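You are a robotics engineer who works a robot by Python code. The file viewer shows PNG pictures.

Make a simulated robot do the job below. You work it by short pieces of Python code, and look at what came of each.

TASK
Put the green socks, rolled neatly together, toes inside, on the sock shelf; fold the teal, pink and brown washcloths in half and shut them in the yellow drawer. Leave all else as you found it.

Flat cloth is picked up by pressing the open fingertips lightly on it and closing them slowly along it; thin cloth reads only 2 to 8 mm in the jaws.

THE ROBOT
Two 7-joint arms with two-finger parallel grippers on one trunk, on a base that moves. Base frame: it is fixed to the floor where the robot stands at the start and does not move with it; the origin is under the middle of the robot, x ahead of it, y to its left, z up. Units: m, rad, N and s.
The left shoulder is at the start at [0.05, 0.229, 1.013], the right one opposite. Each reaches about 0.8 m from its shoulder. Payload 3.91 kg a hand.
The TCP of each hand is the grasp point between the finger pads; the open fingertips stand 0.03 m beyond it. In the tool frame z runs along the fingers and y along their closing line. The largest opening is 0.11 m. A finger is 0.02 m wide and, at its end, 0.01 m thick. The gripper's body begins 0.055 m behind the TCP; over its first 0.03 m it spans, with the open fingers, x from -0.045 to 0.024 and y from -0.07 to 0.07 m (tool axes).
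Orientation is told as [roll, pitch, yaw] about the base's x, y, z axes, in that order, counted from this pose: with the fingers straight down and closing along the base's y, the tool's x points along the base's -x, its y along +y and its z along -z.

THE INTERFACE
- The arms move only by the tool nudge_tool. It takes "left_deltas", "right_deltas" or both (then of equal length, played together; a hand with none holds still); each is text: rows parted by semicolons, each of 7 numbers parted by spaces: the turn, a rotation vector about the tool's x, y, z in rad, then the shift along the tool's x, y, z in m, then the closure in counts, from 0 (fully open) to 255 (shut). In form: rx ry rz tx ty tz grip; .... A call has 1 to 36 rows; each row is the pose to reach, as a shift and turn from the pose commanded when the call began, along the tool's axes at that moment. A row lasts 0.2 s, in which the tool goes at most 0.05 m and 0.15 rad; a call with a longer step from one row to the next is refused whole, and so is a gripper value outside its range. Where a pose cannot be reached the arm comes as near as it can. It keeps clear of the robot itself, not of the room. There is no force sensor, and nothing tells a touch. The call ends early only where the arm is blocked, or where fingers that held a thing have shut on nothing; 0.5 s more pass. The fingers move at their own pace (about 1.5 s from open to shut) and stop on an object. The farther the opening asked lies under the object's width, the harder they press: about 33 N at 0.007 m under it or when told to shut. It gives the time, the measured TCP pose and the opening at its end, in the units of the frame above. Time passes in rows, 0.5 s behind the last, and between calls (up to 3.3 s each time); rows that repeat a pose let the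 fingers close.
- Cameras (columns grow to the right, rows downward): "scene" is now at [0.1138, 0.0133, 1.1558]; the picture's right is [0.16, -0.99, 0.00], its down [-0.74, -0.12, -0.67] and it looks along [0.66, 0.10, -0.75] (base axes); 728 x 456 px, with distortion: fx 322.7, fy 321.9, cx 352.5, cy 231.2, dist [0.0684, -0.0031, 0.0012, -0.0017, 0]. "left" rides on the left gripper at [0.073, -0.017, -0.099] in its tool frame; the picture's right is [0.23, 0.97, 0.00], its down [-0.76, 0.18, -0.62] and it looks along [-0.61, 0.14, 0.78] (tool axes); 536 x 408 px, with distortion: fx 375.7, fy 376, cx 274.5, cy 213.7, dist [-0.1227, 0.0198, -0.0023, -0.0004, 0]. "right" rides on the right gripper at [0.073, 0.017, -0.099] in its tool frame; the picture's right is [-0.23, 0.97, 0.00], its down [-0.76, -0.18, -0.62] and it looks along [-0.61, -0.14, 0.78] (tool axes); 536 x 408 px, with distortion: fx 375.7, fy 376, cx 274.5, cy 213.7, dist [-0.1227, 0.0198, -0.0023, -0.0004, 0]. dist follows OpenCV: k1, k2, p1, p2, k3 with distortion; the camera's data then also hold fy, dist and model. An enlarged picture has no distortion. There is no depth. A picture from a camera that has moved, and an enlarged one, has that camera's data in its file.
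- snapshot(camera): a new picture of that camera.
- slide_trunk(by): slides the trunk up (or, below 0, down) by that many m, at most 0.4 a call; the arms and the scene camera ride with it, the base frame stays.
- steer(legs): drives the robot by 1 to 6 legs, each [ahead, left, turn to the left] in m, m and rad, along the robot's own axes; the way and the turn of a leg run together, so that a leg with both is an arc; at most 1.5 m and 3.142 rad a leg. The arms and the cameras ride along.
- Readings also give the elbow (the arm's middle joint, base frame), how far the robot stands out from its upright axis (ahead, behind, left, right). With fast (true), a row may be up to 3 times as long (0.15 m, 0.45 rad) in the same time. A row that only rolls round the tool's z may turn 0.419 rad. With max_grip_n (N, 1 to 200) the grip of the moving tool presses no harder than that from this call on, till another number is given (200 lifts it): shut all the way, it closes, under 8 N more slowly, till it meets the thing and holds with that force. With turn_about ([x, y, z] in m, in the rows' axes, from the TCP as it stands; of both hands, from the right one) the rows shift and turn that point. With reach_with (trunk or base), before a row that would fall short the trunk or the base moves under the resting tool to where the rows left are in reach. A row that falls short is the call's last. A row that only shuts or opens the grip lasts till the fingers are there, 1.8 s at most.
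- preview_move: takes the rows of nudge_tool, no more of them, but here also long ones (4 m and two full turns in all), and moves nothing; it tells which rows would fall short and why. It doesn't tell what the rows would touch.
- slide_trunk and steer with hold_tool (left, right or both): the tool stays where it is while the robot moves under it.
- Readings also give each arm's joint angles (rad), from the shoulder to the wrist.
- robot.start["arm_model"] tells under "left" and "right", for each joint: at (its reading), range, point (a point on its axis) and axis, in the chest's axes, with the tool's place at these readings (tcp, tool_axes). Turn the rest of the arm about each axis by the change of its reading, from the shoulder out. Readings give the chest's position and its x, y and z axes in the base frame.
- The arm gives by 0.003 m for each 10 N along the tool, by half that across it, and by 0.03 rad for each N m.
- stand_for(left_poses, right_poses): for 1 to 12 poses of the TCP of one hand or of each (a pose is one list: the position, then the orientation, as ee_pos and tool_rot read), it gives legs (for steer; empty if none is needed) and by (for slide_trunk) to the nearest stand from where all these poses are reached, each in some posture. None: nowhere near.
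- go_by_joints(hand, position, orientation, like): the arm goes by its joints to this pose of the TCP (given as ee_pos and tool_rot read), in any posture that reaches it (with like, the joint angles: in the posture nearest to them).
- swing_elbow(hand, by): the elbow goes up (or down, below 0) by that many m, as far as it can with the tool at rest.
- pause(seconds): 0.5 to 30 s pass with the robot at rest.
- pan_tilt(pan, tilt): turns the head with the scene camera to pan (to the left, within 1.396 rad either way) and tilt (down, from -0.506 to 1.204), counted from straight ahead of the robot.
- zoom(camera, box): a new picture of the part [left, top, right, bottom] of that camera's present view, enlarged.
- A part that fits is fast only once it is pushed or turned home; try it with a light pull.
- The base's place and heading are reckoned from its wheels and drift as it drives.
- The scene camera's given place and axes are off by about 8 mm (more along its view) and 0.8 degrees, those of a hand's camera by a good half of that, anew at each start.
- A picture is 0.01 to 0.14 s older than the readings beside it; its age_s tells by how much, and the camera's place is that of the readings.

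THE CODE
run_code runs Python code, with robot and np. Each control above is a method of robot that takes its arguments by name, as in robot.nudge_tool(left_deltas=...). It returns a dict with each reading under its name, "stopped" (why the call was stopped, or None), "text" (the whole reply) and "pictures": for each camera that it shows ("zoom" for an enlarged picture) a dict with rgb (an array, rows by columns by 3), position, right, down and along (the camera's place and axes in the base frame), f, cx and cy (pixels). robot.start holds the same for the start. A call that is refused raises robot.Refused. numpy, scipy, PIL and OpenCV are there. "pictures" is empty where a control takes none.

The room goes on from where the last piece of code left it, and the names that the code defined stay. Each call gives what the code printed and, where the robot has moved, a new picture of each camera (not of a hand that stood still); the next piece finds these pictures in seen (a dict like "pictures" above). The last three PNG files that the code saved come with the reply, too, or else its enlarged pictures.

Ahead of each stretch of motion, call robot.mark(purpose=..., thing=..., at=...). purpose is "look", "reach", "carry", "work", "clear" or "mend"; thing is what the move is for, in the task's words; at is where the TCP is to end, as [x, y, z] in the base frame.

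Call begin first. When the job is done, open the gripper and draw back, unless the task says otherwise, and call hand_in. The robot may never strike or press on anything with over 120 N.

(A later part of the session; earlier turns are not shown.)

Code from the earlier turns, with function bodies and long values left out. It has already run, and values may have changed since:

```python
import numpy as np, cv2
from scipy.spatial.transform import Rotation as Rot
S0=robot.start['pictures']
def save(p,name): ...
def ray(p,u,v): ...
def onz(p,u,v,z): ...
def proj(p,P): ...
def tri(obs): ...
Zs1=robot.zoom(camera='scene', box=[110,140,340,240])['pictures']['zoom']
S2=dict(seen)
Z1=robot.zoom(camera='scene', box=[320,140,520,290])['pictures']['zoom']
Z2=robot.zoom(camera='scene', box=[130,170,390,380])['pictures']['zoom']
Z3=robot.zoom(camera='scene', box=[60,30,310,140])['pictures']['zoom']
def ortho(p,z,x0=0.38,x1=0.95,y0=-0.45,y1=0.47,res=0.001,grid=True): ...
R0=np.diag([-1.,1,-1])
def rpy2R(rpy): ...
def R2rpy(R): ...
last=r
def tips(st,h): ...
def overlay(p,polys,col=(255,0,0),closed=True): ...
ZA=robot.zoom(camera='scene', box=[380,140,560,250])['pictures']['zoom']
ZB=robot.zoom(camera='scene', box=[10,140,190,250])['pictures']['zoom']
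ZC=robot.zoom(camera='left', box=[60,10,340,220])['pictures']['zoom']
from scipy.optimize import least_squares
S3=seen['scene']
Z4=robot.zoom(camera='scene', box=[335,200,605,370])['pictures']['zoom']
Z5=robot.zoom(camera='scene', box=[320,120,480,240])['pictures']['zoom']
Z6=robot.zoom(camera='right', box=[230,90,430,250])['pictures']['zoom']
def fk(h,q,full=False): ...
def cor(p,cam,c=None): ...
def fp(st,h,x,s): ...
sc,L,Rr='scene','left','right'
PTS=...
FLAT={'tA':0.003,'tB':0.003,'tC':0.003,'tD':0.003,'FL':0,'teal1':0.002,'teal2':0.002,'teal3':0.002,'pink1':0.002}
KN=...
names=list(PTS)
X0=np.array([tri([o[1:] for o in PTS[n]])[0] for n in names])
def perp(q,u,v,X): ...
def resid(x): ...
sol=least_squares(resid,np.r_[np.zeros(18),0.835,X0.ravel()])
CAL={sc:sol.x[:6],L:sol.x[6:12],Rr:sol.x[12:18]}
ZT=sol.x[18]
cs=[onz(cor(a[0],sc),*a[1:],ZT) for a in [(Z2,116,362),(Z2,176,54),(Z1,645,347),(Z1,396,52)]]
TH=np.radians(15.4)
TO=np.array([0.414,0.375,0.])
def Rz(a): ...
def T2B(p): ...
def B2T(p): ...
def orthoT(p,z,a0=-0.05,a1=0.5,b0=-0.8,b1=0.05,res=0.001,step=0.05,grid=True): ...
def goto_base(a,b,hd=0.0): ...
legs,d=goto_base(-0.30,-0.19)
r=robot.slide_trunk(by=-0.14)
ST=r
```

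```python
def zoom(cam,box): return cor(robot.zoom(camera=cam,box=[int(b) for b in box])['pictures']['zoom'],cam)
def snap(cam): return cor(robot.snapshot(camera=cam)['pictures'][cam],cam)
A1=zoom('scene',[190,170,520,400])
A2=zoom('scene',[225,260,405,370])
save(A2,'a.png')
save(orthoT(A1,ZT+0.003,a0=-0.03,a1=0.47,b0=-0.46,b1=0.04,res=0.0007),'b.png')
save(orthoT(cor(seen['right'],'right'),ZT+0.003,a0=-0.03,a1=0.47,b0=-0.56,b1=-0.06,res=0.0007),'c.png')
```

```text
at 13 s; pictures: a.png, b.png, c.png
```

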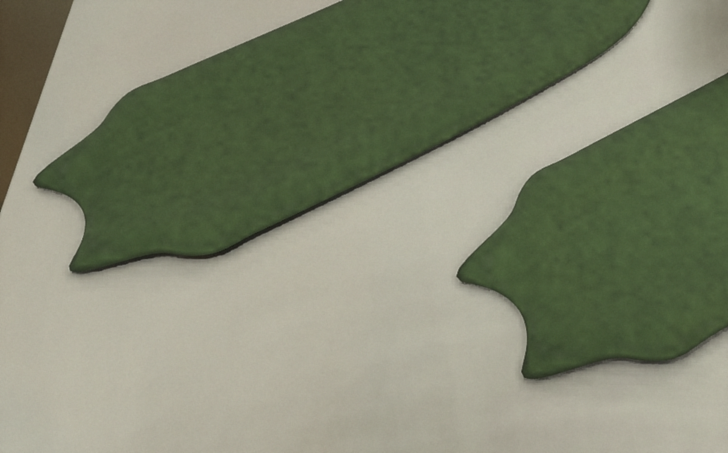

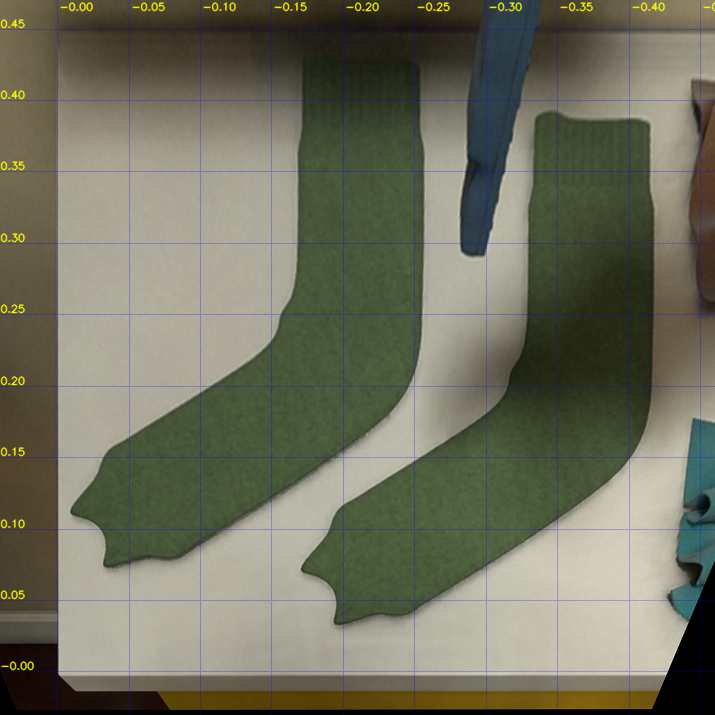

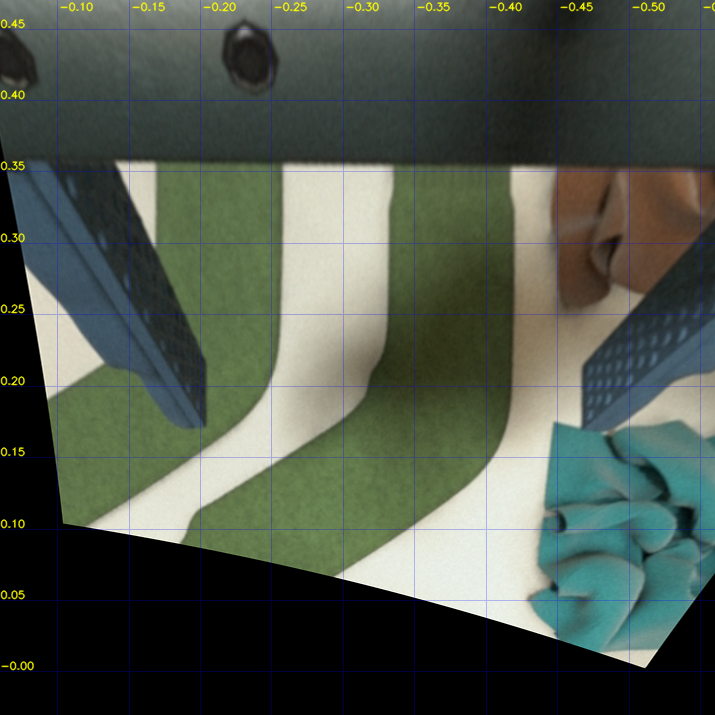

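```python
from scipy.spatial.transform import Slerp
from scipy.interpolate import PchipInterpolator
rad=np.radians
def ori(yaw=0,tilt=0,tdir=0):
    """yaw of the hand (deg, T frame; 0 = camera toward robot); fingers lean toward heading tdir by tilt deg"""
    ax=np.array([np.sin(rad(tdir)),-np.cos(rad(tdir)),0])
    return Rot.from_rotvec(ax*rad(tilt)).as_matrix()@Rz(rad(yaw))@R0
def meas(h,st=None):
    st=st or ST
    R=Rz(-TH)@rpy2R(st[h+'_tool_rot']);return B2T(st[h+'_ee_pos'])+R[:,2]*0.03,R,st[h+'_finger_gap']
CMD={}
def sync(h=None):
    for k in ([h] if h else ['left','right']):
        p,R,g=meas(k);CMD[k]=(p,R,CMD[k][2] if k in CMD else 0.11)
sync()
def P(p,R,g):return (np.array(p,float),R,g)
def seg(A,B,n=None,v=0.035,w=0.11,ease=True):
    d=max(np.linalg.norm((B[0]-B[1][:,2]*.03)-(A[0]-A[1][:,2]*.03)),np.linalg.norm(B[0]-A[0]));an=Rot.from_matrix(A[1].T@B[1]).magnitude()
    if n is None:n=max(1,int(np.ceil(max(d/v,an/w)-1e-9)))
    sl=Slerp([0,1],Rot.from_matrix([A[1],B[1]]));o=[]
    for i in range(1,n+1):
        s=i/n
        if ease and n>3:s=0.5*s+0.5*(3*s*s-2*s**3)
        o.append((A[0]+(B[0]-A[0])*s,sl(s).as_matrix(),A[2]+(B[2]-A[2])*s))
    return o
def spline(W,ns=None,v=0.033,w=0.10):
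    """smooth path through poses W (W[0] = start); ns rows per leg"""
    if ns is None:ns=[len(seg(a,b,v=v,w=w)) for a,b in zip(W,W[1:])]
    t=np.r_[0,np.cumsum(ns)];tt=np.arange(1,t[-1]+1)
    pp=PchipInterpolator(t,np.array([x[0] for x in W]))(tt)
    RR=Slerp(t,Rot.from_matrix([x[1] for x in W]))(tt).as_matrix();gg=np.interp(tt,t,[x[2] for x in W])
    return list(zip(pp,RR,gg))
def rows(h,L,base=None):
    p0,Ra,_=base or CMD[h];c0=p0-Ra[:,2]*.03;o=[]
    for p,R,g in L:
        rv=Rot.from_matrix(Ra.T@R).as_rotvec();t=Ra.T@(p-R[:,2]*.03-c0)
        o.append(' '.join('%.5f'%x for x in np.r_[rv,t])+' %d'%int(round(np.clip(255*(1-g/0.11),0,255))))
    return '; '.join(o)
def pad(left,right):
    if left and right:
        n=max(len(left),len(right));left=left+[left[-1]]*(n-len(left));right=right+[right[-1]]*(n-len(right))
    return left,right
def show():
    for h in ('left','right'):
        p,R,g=meas(h);print(h,'tip',p,'err mm',np.round((p-CMD[h][0])*1000,1),'rot err %.3f'%Rot.from_matrix(R.T@CMD[h][1]).magnitude(),'gap',g,'q',ST[h+'_joint angles'],'elbow',B2T(ST[h+'_elbow']))
    print('chest z',ST['chest position'][2],'t',ST['time_s'])
def run(left=None,right=None,quiet=False,**kw):
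    global ST
    left,right=pad(left,right);n=len(left or right)
    k=int(np.ceil(n/36));cuts=np.linspace(0,n,k+1).round().astype(int)
    for i,j in zip(cuts,cuts[1:]):
        a={}
        if left:a['left_deltas']=rows('left',left[i:j])
        if right:a['right_deltas']=rows('right',right[i:j])
        r=robot.nudge_tool(**a,**kw);ST=r
        if left:CMD['left']=left[j-1]
        if right:CMD['right']=right[j-1]
        if r['stopped']:
            print('STOPPED',r['stopped']);print(r['text']);show();sync();raise RuntimeError('stopped')
    if not quiet:show()
    return r
def prev(left=None,right=None):
    left,right=pad(left,right);n=len(left or right);idx=np.unique(np.linspace(0,n-1,min(n,36)).round().astype(int));a={}
    if left:a['left_deltas']=rows('left',[left[i] for i in idx])
    if right:a['right_deltas']=rows('right',[right[i] for i in idx])
    r=robot.preview_move(**a);print(r['text']);return r
def mark(purpose,thing,pose):
    robot.mark(purpose=purpose,thing=thing,at=[round(float(x),4) for x in T2B(pose[0]-pose[1][:,2]*.03)])
def boxpts(lo,hi,n=3):
    return np.array(np.meshgrid(*[np.linspace(l,u,n) for l,u in zip(lo,hi)])).reshape(3,-1).T
def handpts(h,g):
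    s=-1 if h=='left' else 1
    B=[boxpts([-.045,-.07,-.085],[.024,.07,-.055],4),boxpts([-.045,-.062,-.12],[.03,.062,-.085]),boxpts([.058,s*.017-.022,-.138],[.108,s*.017+.022,-.088])]
    B=np.vstack(B);r=np.zeros(len(B))
    W=np.array([[0,0,-.14],[0,0,-.165],[0,0,-.19]])
    return np.vstack([B,W]),np.r_[r,.045,.045,.05]
OBS={'shelf':([.226,-.326,1.148],[.455,-.006,1.175]),'wall':([.453,-2,0],[1,2,2]),'table':([0,-.772,.80],[.453,0,ZT]),'brkR':([.43,-.315,1.05],[.455,-.295,1.15]),'brkL':([.43,-.037,1.05],[.455,-.017,1.15])}
def clear(h,L):
    out={}
    for p,R,g in L:
        Q,r=handpts(h,g);X=(Q-[0,0,.03])@R.T+p
        for k,(lo,hi) in OBS.items():
            d=np.maximum(np.array(lo)-X,X-np.array(hi));dist=np.linalg.norm(np.maximum(d,0),axis=1)+np.minimum(d.max(1),0)-r
            out[k]=min(out.get(k,9),round(float(dist.min()),3))
    return out
RL=ori(-40);RR=ori(0,30,0)
gL=np.array([0.082,-0.225,ZT]);gR=np.array([0.338,-0.3735,ZT+0.005]);OFF=np.array([0.0405,0.1612,0])
up=np.array([0,0,1.])
Lp=spline([CMD['left'],P([0.10,-0.12,0.90],ori(-28),0.046),P(gL+up*.022,RL,0.046)],ns=[9,5])
Rp=spline([CMD['right'],P([0.22,-0.375,0.915],ori(0,18,0),0.046),P(gR+up*.022,RR,0.046)],ns=[8,6])
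Lq=[P(gL,RL,0),P(gL+up*.05+OFF*.3,RL,0),P(gL+up*.05+OFF,RL,0),P(gL+OFF,RL,0)]
Rq=[P(gR,RR,0),P(gR+up*.05+OFF*.3,RR,0),P(gR+up*.05+OFF,RR,0),P(gR+OFF,RR,0)]
print(clear('left',Lp+Lq),clear('right',Rp+Rq))
r=prev(Lp+Lq,Rp+Rq)
```

```text
{'shelf': 0.048, 'wall': 0.246, 'table': 0.085, 'brkR': 0.291, 'brkL': 0.234} {'shelf': 0.019, 'wall': 0.078, 'table': 0.053, 'brkR': 0.081, 'brkL': 0.133}
every row is in reach
at 13 s; pictures: scene
```

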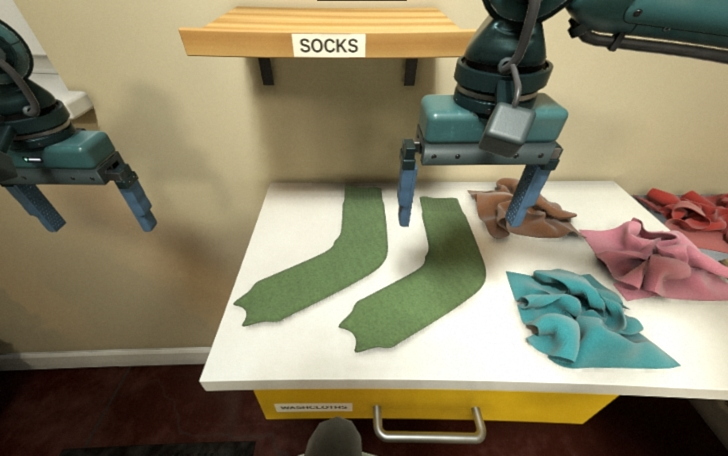

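```python
RR=ori(0,35,0);gR=np.array([0.338,-0.3735,ZT+0.0057])
Rp=spline([CMD['right'],P([0.22,-0.375,0.915],ori(0,21,0),0.046),P(gR+up*.02,RR,0.046)],ns=[8,6])
mark('reach','green sock',Lp[-1])
run(Lp,Rp)
```

```text
left tip [ 0.0818 -0.2248  0.8544] err mm [-0.2  0.2 -0.9] rot err 0.003 gap 0.0466 q [1.59, 0.169, -1.648, 1.73, -1.566, 1.497, -2.278] elbow [0.0589 0.074  1.0971]
right tip [ 0.3377 -0.3738  0.8578] err mm [-0.3 -0.3 -1.2] rot err 0.002 gap 0.0462 q [1.588, 0.646, -1.77, 1.529, -2.087, 1.03, -2.066] elbow [ 0.007 -0.588  1.093]
chest z 1.0925 t 16.6
at 17 s; pictures: scene, right, left
```

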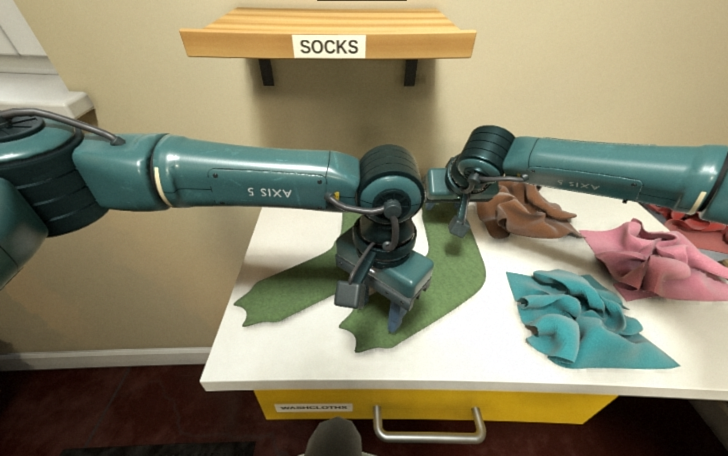

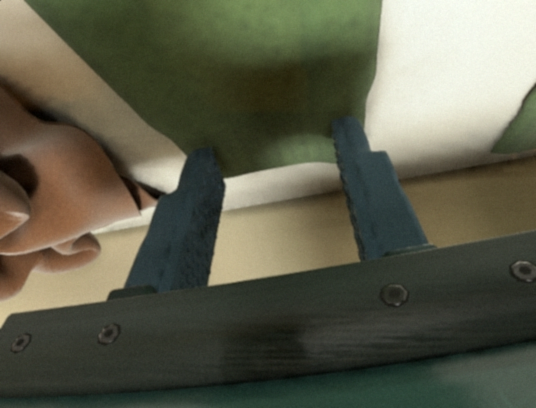

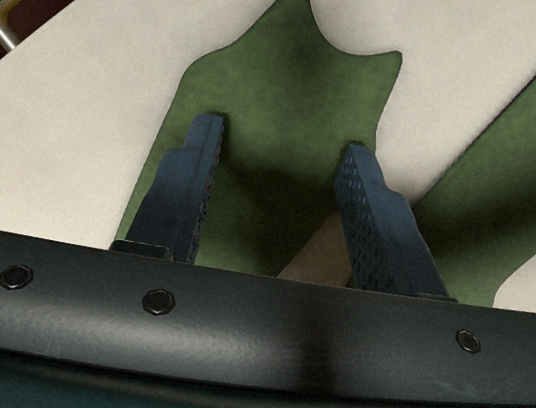

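```python
def showcam(h,p=None,half=0.09,res=0.0004,z=None,name=None,c=None):
    p=p or cor(seen[h],h);c=meas(h)[0] if c is None else c
    im=orthoT(p,ZT+0.003 if z is None else z,c[0]-half,c[0]+half,c[1]-half,c[1]+half,res,0.02)
    if name:save(im,name)
    return im
iL=showcam('left');iR=showcam('right');save(np.hstack([iL[:450,:450],iR[:450,:450]]),'a.png')
mark('reach','green sock',P(gL+up*.002,RL,.046))
run(seg(CMD['left'],P(gL+up*.002,RL,.046),n=4),seg(CMD['right'],P(gR+up*.002,RR,.046),n=4))
```

```text
left tip [ 0.0815 -0.2247  0.8392] err mm [-0.5  0.3  3.9] rot err 0.006 gap 0.0462 q [1.562, 0.169, -1.67, 1.726, -1.599, 1.471, -2.276] elbow [0.0588 0.0741 1.0882]
right tip [ 0.3381 -0.3734  0.849 ] err mm [0.1 0.1 7.9] rot err 0.015 gap 0.0462 q [1.566, 0.644, -1.775, 1.525, -2.122, 1.009, -2.044] elbow [ 0.0082 -0.5873  1.0883]
chest z 1.0932 t 17.7
at 18 s; pictures: scene, right, left, a.png
```

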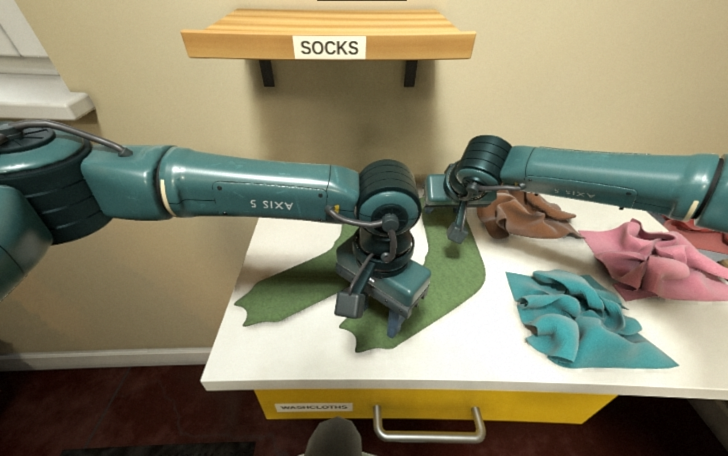

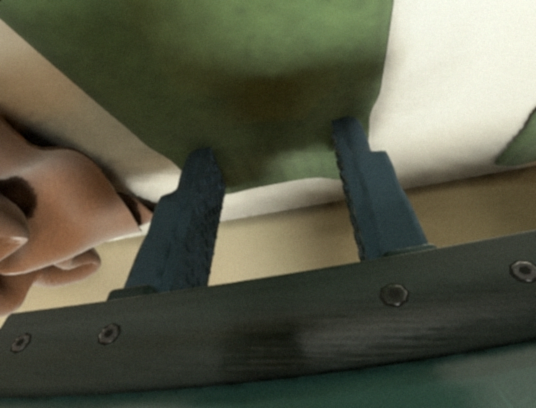

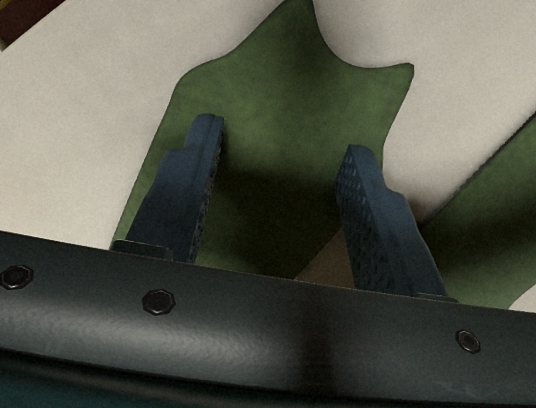

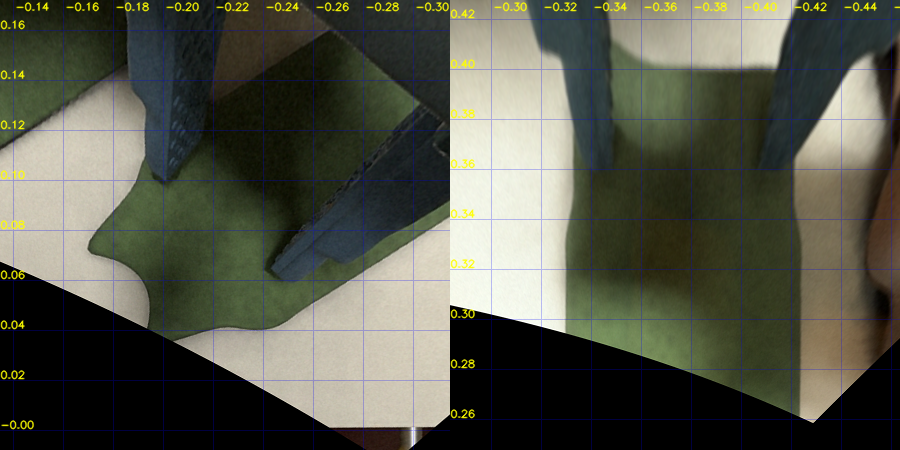

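```python
gL[2]=0.8382;gR[2]=0.8475
mark('reach','green sock',P(gL,RL,0))
Lp=seg(CMD['left'],P(gL,RL,.046),n=1)+seg(P(gL,RL,.046),P(gL,RL,0),n=7,ease=False)
Rp=seg(CMD['right'],P(gR,RR,.046),n=1)+seg(P(gR,RR,.046),P(gR,RR,0),n=7,ease=False)
run(Lp,Rp)
```

```text
left tip [ 0.0813 -0.2259  0.8395] err mm [-0.7 -0.9  1.3] rot err 0.007 gap 0.0034 q [1.564, 0.169, -1.669, 1.73, -1.597, 1.47, -2.274] elbow [0.0594 0.073  1.088 ]
right tip [ 0.3379 -0.3731  0.8495] err mm [-0.1  0.4  2. ] rot err 0.005 gap 0.0065 q [1.571, 0.641, -1.773, 1.524, -2.11, 1.019, -2.053] elbow [ 0.0083 -0.5873  1.0891]
chest z 1.0925 t 26.0
at 26 s; pictures: scene, right, left
```

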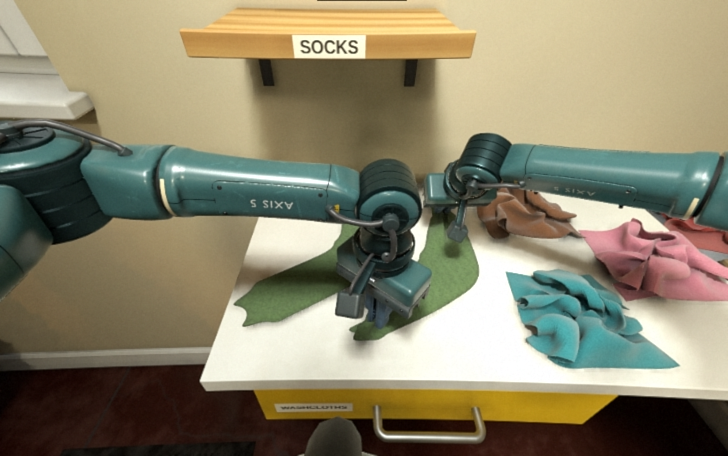

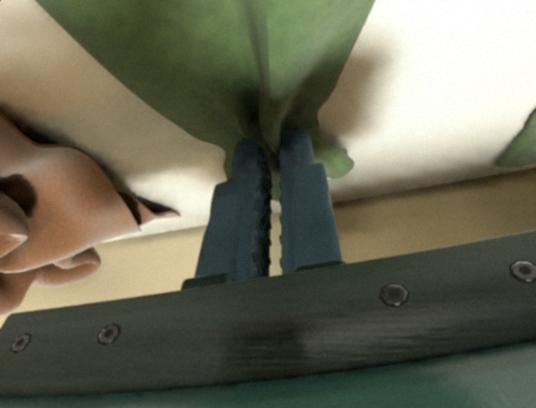

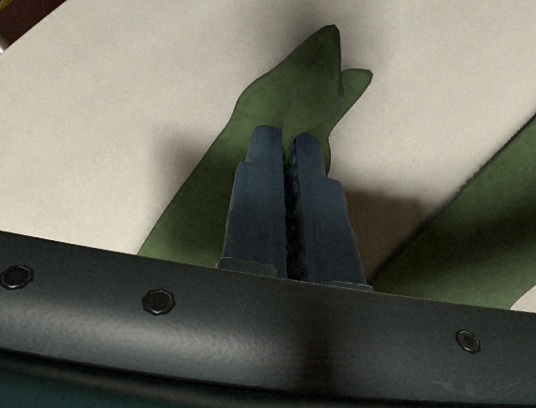

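```python
def arc(g,R):
    return spline([P(g,R,0),P(g+up*.042+OFF*.15,R,0),P(g+up*.045+OFF*.55,R,0),P(g+up*.035+OFF*.9,R,0),P(g+up*.018+OFF,R,0)],ns=[4,4,4,3])
Lp=arc(gL,RL);Rp=arc(gR,RR)
print(clear('left',Lp),clear('right',Rp))
mark('carry','green sock',Lp[-1])
run(Lp,Rp)
```

```text
{'shelf': 0.071, 'wall': 0.251, 'table': 0.105, 'brkR': 0.29, 'brkL': 0.237} {'shelf': 0.025, 'wall': 0.086, 'table': 0.064, 'brkR': 0.097, 'brkL': 0.147}
left tip [ 0.1219 -0.0635  0.8552] err mm [-0.6  0.3 -1. ] rot err 0.003 gap 0.0031 q [1.578, 0.658, -1.634, 1.904, -1.585, 1.51, -2.588] elbow [0.0081 0.2144 1.093 ]
right tip [ 0.3789 -0.2127  0.864 ] err mm [ 0.4 -0.4 -1.5] rot err 0.002 gap 0.0065 q [1.56, 0.131, -1.73, 1.065, -2.044, 1.094, -2.044] elbow [ 0.0587 -0.4381  1.086 ]
chest z 1.0925 t 29.5
at 29 s; pictures: scene, right, left
```

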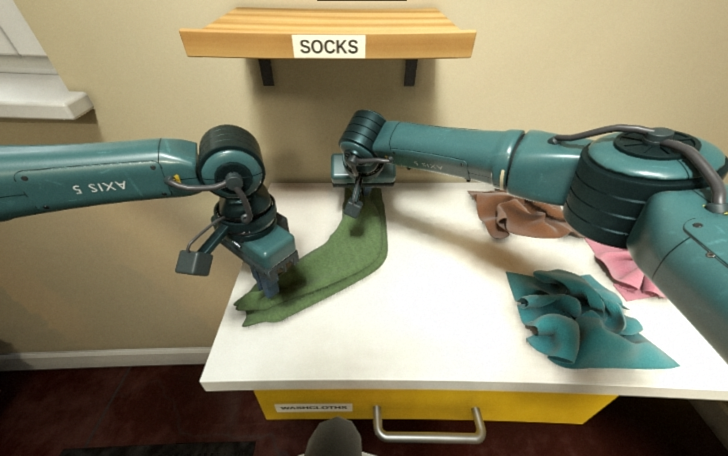

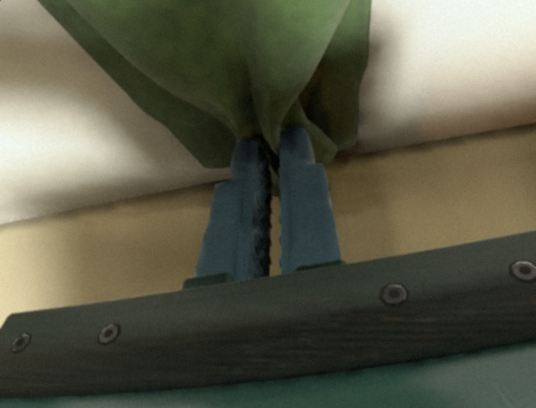

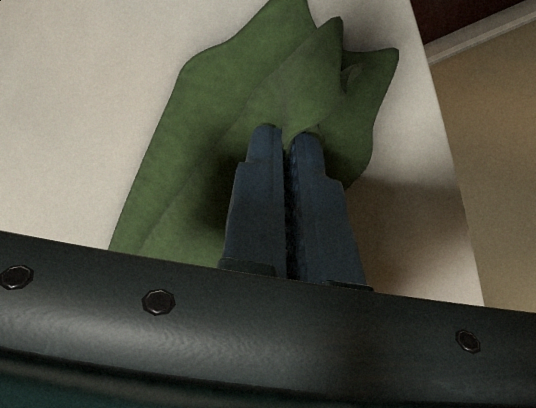

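```python
A1=zoom('scene',[215,170,415,340]);save(A1,'a.png')
save(np.hstack([showcam('left')[:450,:450],showcam('right',z=ZT+0.008)[:450,:450]]),'b.png')
```

```text
at 29 s; pictures: a.png, b.png
```

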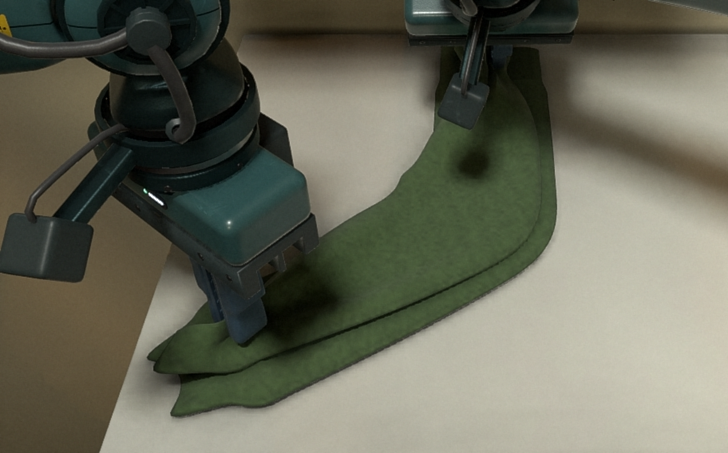

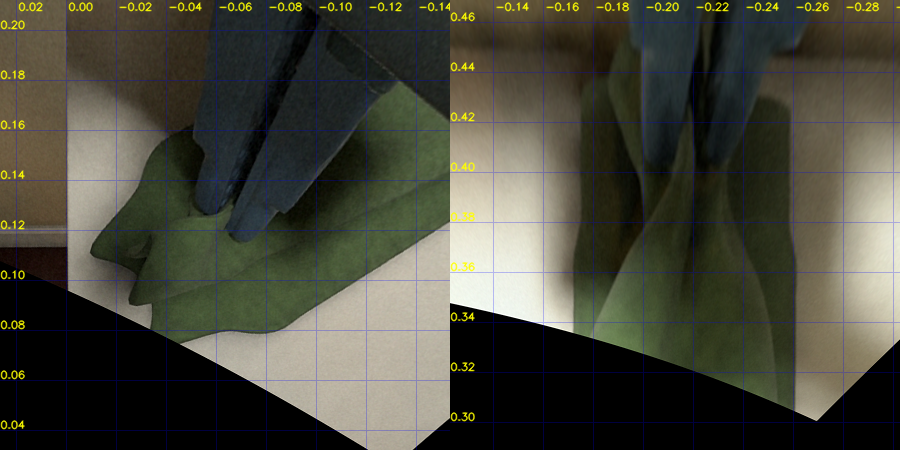

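```python
pL=gL+OFF+up*.0032;pR=gR+OFF+up*.0032
mark('carry','green sock',P(pL,RL,0))
Lp=seg(CMD['left'],P(pL,RL,0),n=3)+[P(pL,RL,.024),P(pL,RL,.048)]
Rp=seg(CMD['right'],P(pR,RR,0),n=3)+[P(pR,RR,.024),P(pR,RR,.048)]
run(Lp,Rp)
```

```text
left tip [ 0.1221 -0.0642  0.8414] err mm [-0.4 -0.4  0. ] rot err 0.006 gap 0.0476 q [1.574, 0.654, -1.674, 1.902, -1.604, 1.47, -2.587] elbow [0.0089 0.2133 1.0909]
right tip [ 0.3784 -0.2123  0.8513] err mm [-0.1  0.   0.6] rot err 0.003 gap 0.0479 q [1.543, 0.126, -1.742, 1.058, -2.061, 1.079, -2.028] elbow [ 0.0583 -0.4363  1.0791]
chest z 1.0914 t 31.2
at 31 s; pictures: scene, right, left
```

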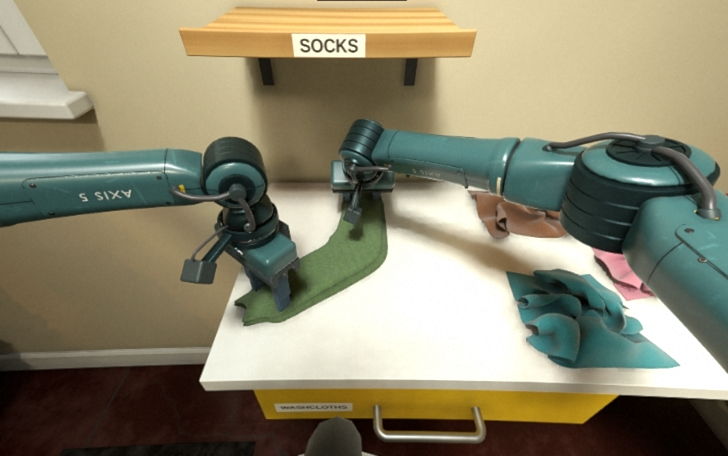

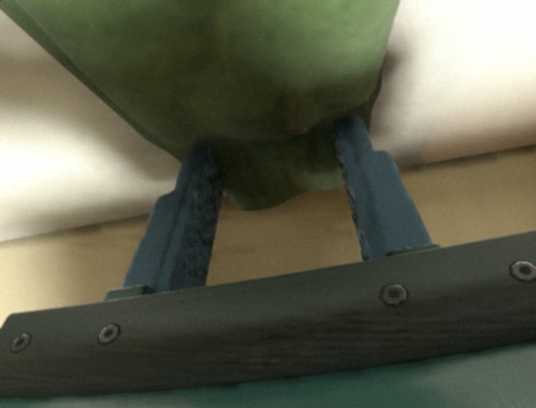

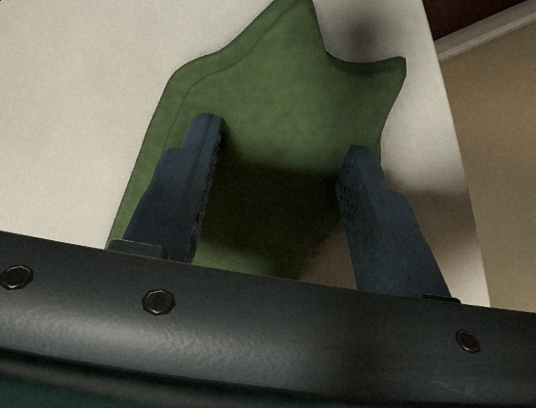

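```python
PH=-56.0
def dv(h):return np.array([np.cos(rad(h)),np.sin(rad(h)),0])
TOE=np.array([0.094,-0.021,0])
def rori(ph,t):  # t>0: hand leans forward over the roll (fingers point back), roll direction ph
    return ori(ph-90,-t,ph)
Lp=spline([CMD['left'],P(pL+up*.03,RL,.05),P([0.10,0.10,0.93],ori(-20),.05),P([0.08,0.29,0.95],ori(0),.05)],ns=[3,6,7])
tgt=TOE+dv(PH)*0.024+up*0.868
Rp=spline([CMD['right'],P(pR+up*.025+[-.01,0,0],RR,.048),P([0.24,-0.19,0.885],ori(-50,20,0),.044),P([0.14,-0.10,0.885],ori(-105,9,-30),.044),P(tgt,rori(PH,-7),.044)],ns=[3,7,7,6])
print(clear('left',Lp),clear('right',Rp))
r=prev(Lp,Rp)
if 'every row is in reach' in r['text']:
    mark('reach','toes of the green socks',Rp[-1]);run(Lp,Rp)
```

```text
{'shelf': 0.063, 'wall': 0.251, 'table': 0.103, 'brkR': 0.335, 'brkL': 0.235} {'shelf': 0.021, 'wall': 0.088, 'table': 0.063, 'brkR': 0.105, 'brkL': 0.148}
every row is in reach
left tip [0.0796 0.2899 0.9492] err mm [-0.4 -0.1 -0.8] rot err 0.004 gap 0.051 q [1.731, 1.499, -1.496, 1.763, -1.517, 1.798, -2.869] elbow [-0.2075  0.3497  1.1   ]
right tip [ 0.1072 -0.0403  0.8671] err mm [-0.3  0.6 -0.9] rot err 0.006 gap 0.0452 q [1.47, -0.278, -1.473, 1.197, -1.785, 1.745, 0.862] elbow [ 0.0402 -0.313   1.064 ]
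chest z 1.0917 t 36.2
at 36 s; pictures: scene, right, left
```

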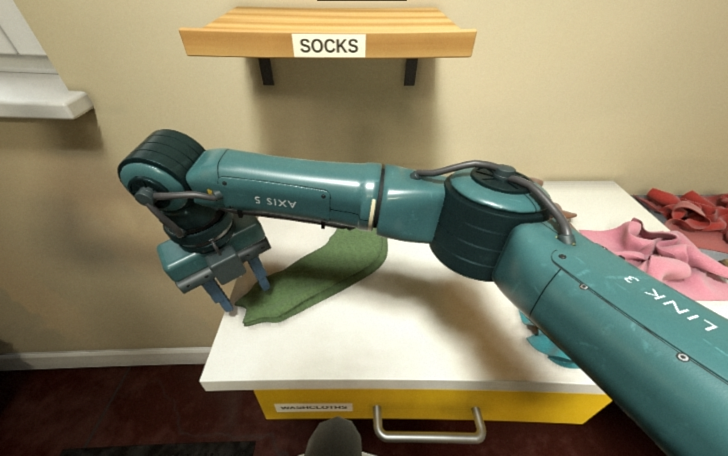

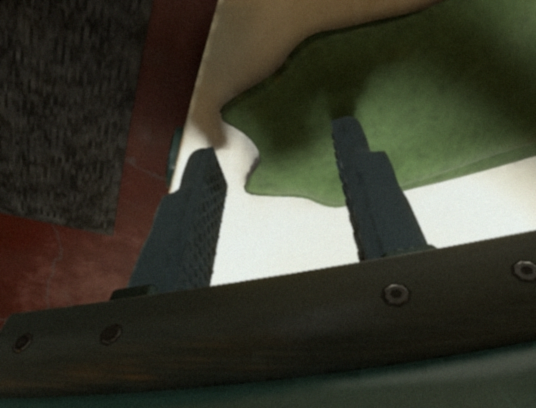

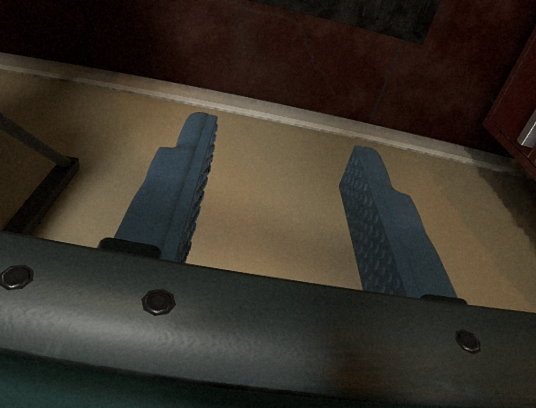

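```python
A1=zoom('scene',[205,215,395,345]);save(A1,'a.png')
B1=zoom('right',[170,20,400,230]);save(B1,'b.png')
c=np.array([0.11,-0.05,0])
save(np.hstack([showcam('right',p=A1,c=c)[:450,:450],showcam('right',c=c)[:450,:450]]),'c.png')
```

```text
at 36 s; pictures: a.png, b.png, c.png
```

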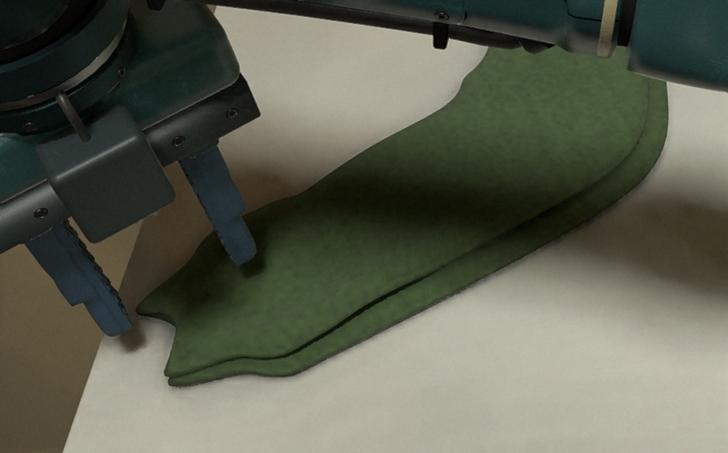

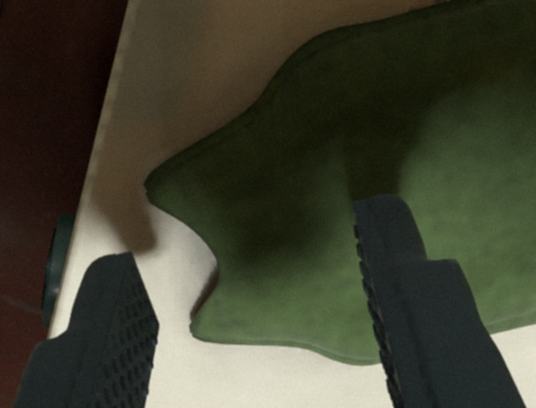

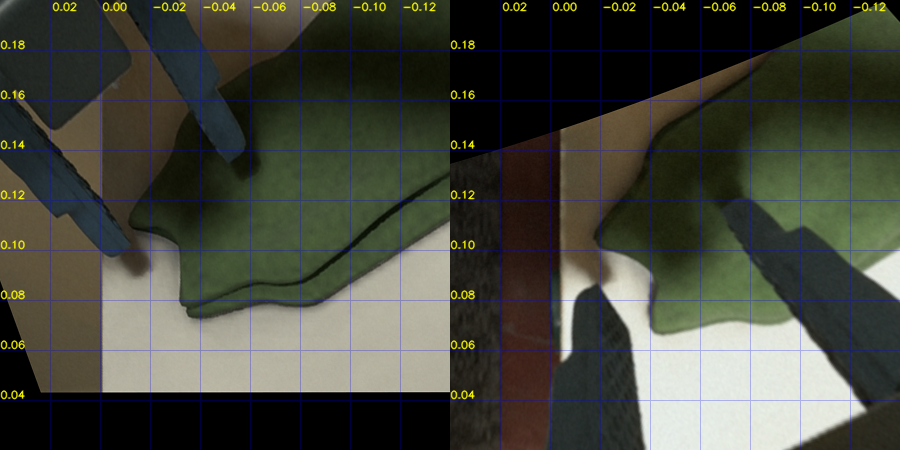

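```python
TOE=np.array([0.0880,-0.0285,0]);D=dv(PH)
def sp(s,z):return TOE+D*s+up*z
tgt=P(sp(0.025,0.8425),rori(PH,-5),.044)
mark('reach','toes of the green socks',tgt)
run(right=seg(CMD['right'],tgt,n=5))
```

```text
left tip [0.0793 0.29   0.9494] err mm [-0.7  0.  -0.6] rot err 0.004 gap 0.051 q [1.731, 1.499, -1.496, 1.763, -1.517, 1.796, -2.869] elbow [-0.2075  0.3497  1.1   ]
right tip [ 0.1025 -0.0475  0.8445] err mm [0.5 1.8 2. ] rot err 0.003 gap 0.0452 q [1.421, -0.225, -1.494, 1.264, -1.801, 1.696, 0.878] elbow [ 0.0434 -0.3281  1.049 ]
chest z 1.0919 t 37.5
at 37 s; pictures: scene, right
```

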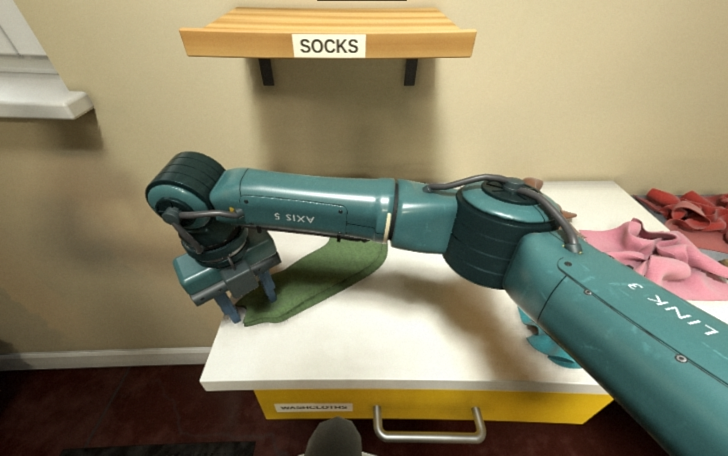

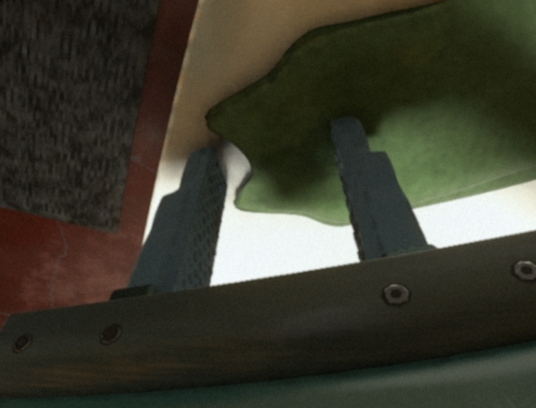

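```python
R=rori(PH,-5);Lst=[]
for g in (0.038,0.032,0.026,0.020,0.014):
    Lst.append(P(sp(0.047-g/2,0.8455-(g/2+.005)*np.sin(rad(5))),R,g))
Lst+= [P(sp(0.0425,0.8448),R,0.0)]
Lst+= [Lst[-1]]
mark('work','toes of the green socks',Lst[-1])
run(right=Lst)
def look(box=None,rb=(130,0,440,230)):
    if box is not None: save(zoom('scene',box),'a.png')
    save(zoom('right',rb),'b.png')
look([205,250,345,345])
```

```text
left tip [0.0792 0.2898 0.9494] err mm [-0.8 -0.2 -0.6] rot err 0.004 gap 0.051 q [1.731, 1.499, -1.494, 1.763, -1.517, 1.798, -2.869] elbow [-0.2075  0.3497  1.1   ]
right tip [ 0.1116 -0.0633  0.8453] err mm [-0.1  0.4  0.5] rot err 0.005 gap 0.0051 q [1.424, -0.176, -1.492, 1.299, -1.798, 1.696, 0.866] elbow [ 0.0477 -0.343   1.0489]
chest z 1.0917 t 39.0
at 39 s; pictures: scene, right, a.png, b.png
```

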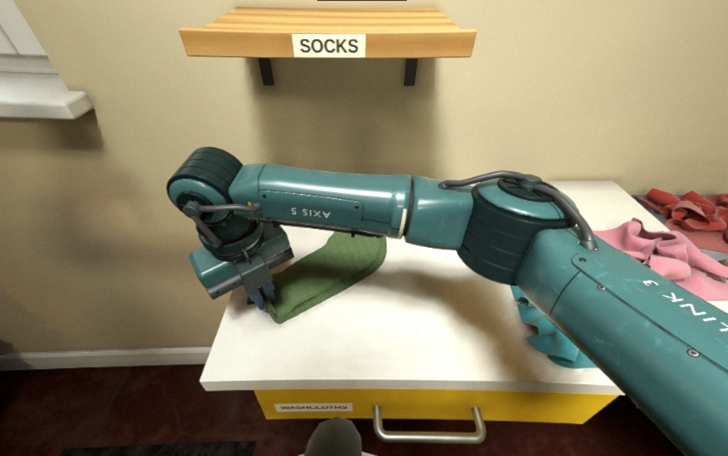

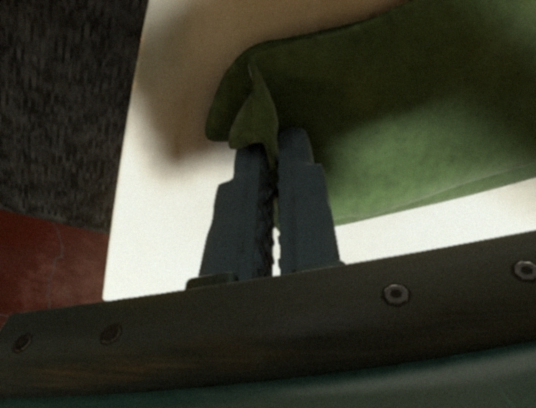

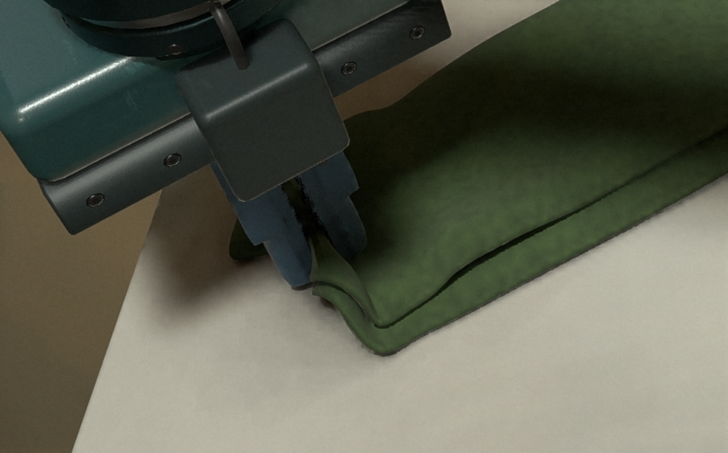

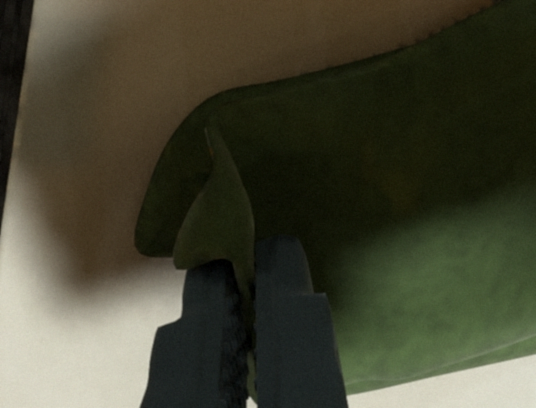

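```python
ZR=0.842  # table height as the right arm tells it
W=[CMD['right'],P(sp(0.050,ZR+0.022),rori(PH,8),0),P(sp(0.070,ZR+0.032),rori(PH,30),0),P(sp(0.090,ZR+0.021),rori(PH,48),0)]
Lst=spline(W,ns=[3,4,4])
print(clear('right',Lst));r=prev(right=Lst)
if 'every row is in reach' in r['text']:
    mark('work','roll of the green socks',Lst[-1]);run(right=Lst);look([220,230,380,345])
```

```text
{'shelf': 0.04, 'wall': 0.141, 'table': 0.035, 'brkR': 0.162, 'brkL': 0.177}
every row is in reach
left tip [0.0794 0.2898 0.9493] err mm [-0.6 -0.2 -0.7] rot err 0.004 gap 0.051 q [1.731, 1.499, -1.494, 1.763, -1.517, 1.798, -2.869] elbow [-0.2075  0.3497  1.1   ]
right tip [ 0.1388 -0.1033  0.8627] err mm [ 0.5 -0.2 -0.3] rot err 0.004 gap 0.0048 q [1.105, 0.187, -1.073, 1.246, -1.349, 1.491, 0.34] elbow [ 0.0278 -0.4566  0.9619]
chest z 1.0918 t 41.6
at 42 s; pictures: scene, right, a.png, b.png
```

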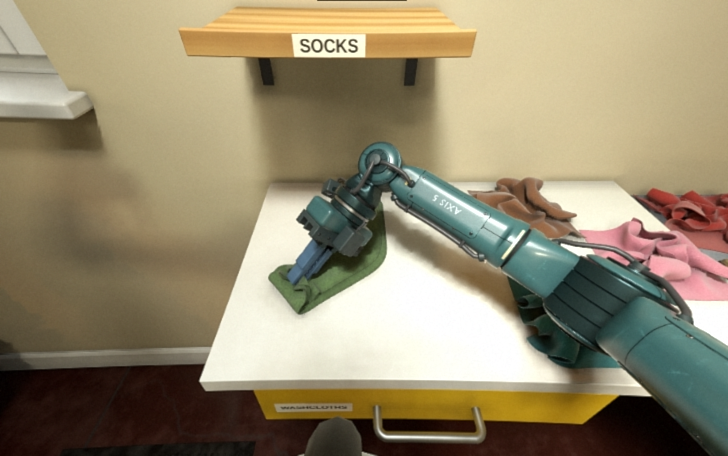

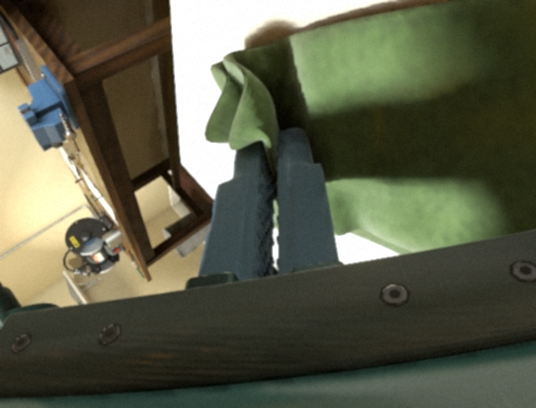

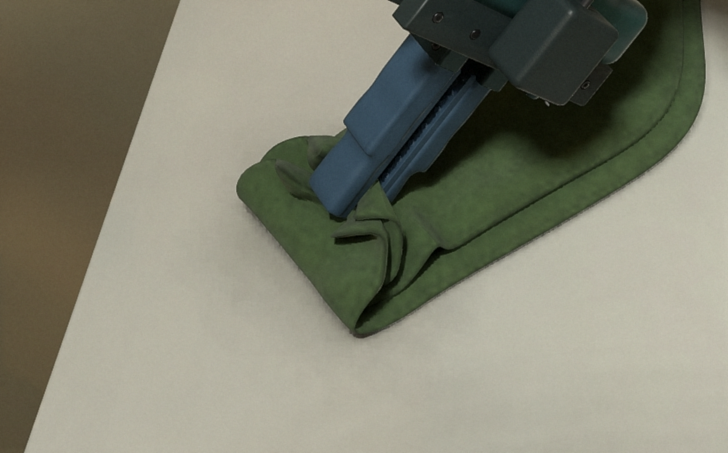

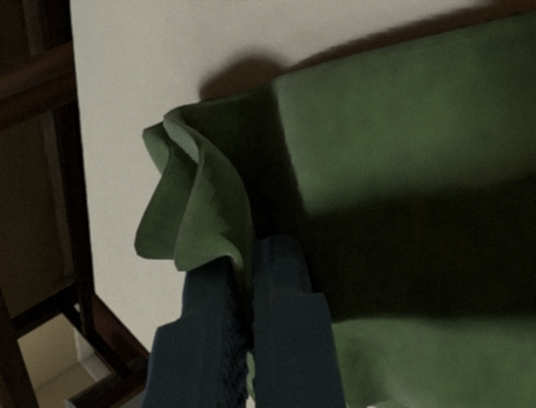

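```python
A1=zoom('scene',[245,245,365,320]);
def bright(p,g=0.65):
    im=p['rgb'] if isinstance(p,dict) else p
    return (255*(im/255.)**g).astype(np.uint8)
save(bright(A1),'a.png')
def sline(s,z,half=0.045,o=None,ph=None):
    o=TOE if o is None else o;ph=PH if ph is None else ph
    return [T2B(o+dv(ph)*s+dv(ph+90)*k+up*z) for k in (-half,half)]
for u,v in [(235,190),(358,335)]:pass
def sT(p,u,v,z):
    X=B2T(onz(p,u,v,z));return X
print(bright(A1).shape)
save(bright(orthoT(A1,ZT+0.006,0.06,0.24,-0.2,-0.02,0.0003,0.02)),'b.png')
```

```text
(453, 728, 3)
at 42 s; pictures: a.png, b.png
```

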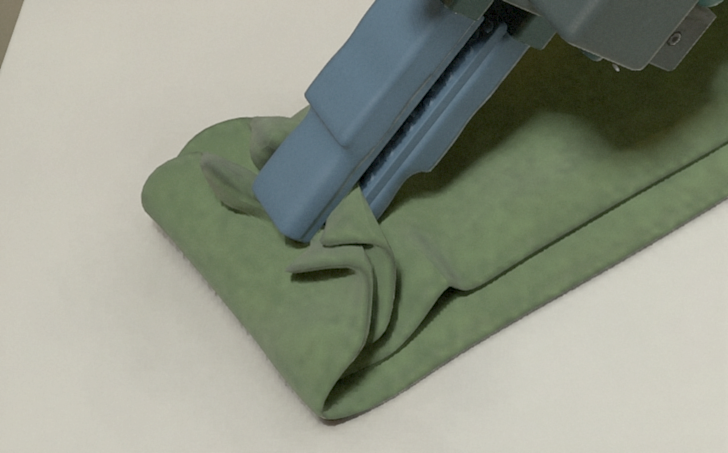

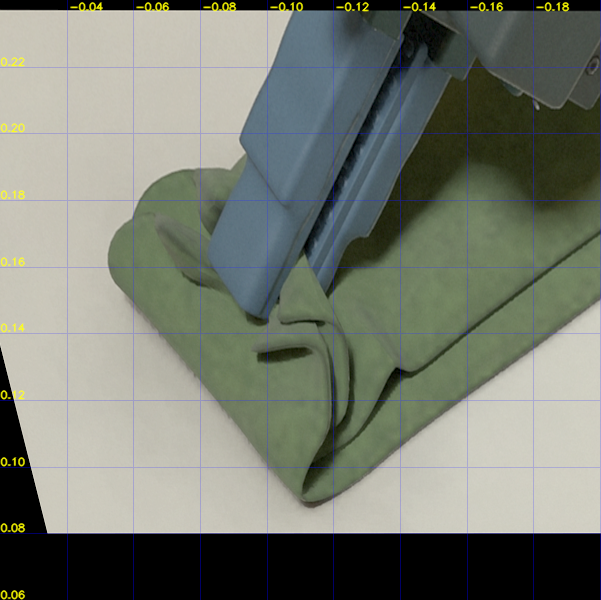

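```python
def Q(s,z,t,g,ph=None,o=None):
    ph=PH if ph is None else ph;o=TOE if o is None else o
    return P(o+dv(ph)*s+up*(ZR+z),rori(ph,t),g)
W=[CMD['right'],Q(0.096,0.021,48,0.0),Q(0.099,0.028,46,0.022),Q(0.104,0.036,25,0.05),Q(0.094,0.026,0,0.07)]
Lst=spline(W,ns=[1,3,4,5])
print(clear('right',Lst))
mark('work','roll of the green socks',Lst[-1]);run(right=Lst)
def look(box=None,rb=(130,0,440,230)):
    global A1,B1
    if box is not None: A1=zoom('scene',box);save(bright(A1),'a.png')
    B1=zoom('right',rb);save(bright(B1),'b.png')
look([235,240,375,325])
```

```text
{'shelf': 0.024, 'wall': 0.137, 'table': 0.035, 'brkR': 0.157, 'brkL': 0.173}
left tip [0.0793 0.2899 0.9493] err mm [-0.7 -0.1 -0.7] rot err 0.004 gap 0.051 q [1.731, 1.499, -1.496, 1.763, -1.517, 1.798, -2.869] elbow [-0.2075  0.3497  1.1   ]
right tip [ 0.1408 -0.1065  0.8679] err mm [ 0.2 -0.1 -0.1] rot err 0.005 gap 0.0694 q [1.426, -0.019, -1.4, 1.356, -1.751, 1.71, 0.757] elbow [ 0.0559 -0.392   1.0509]
chest z 1.0919 t 45.3
at 45 s; pictures: scene, right, a.png, b.png
```

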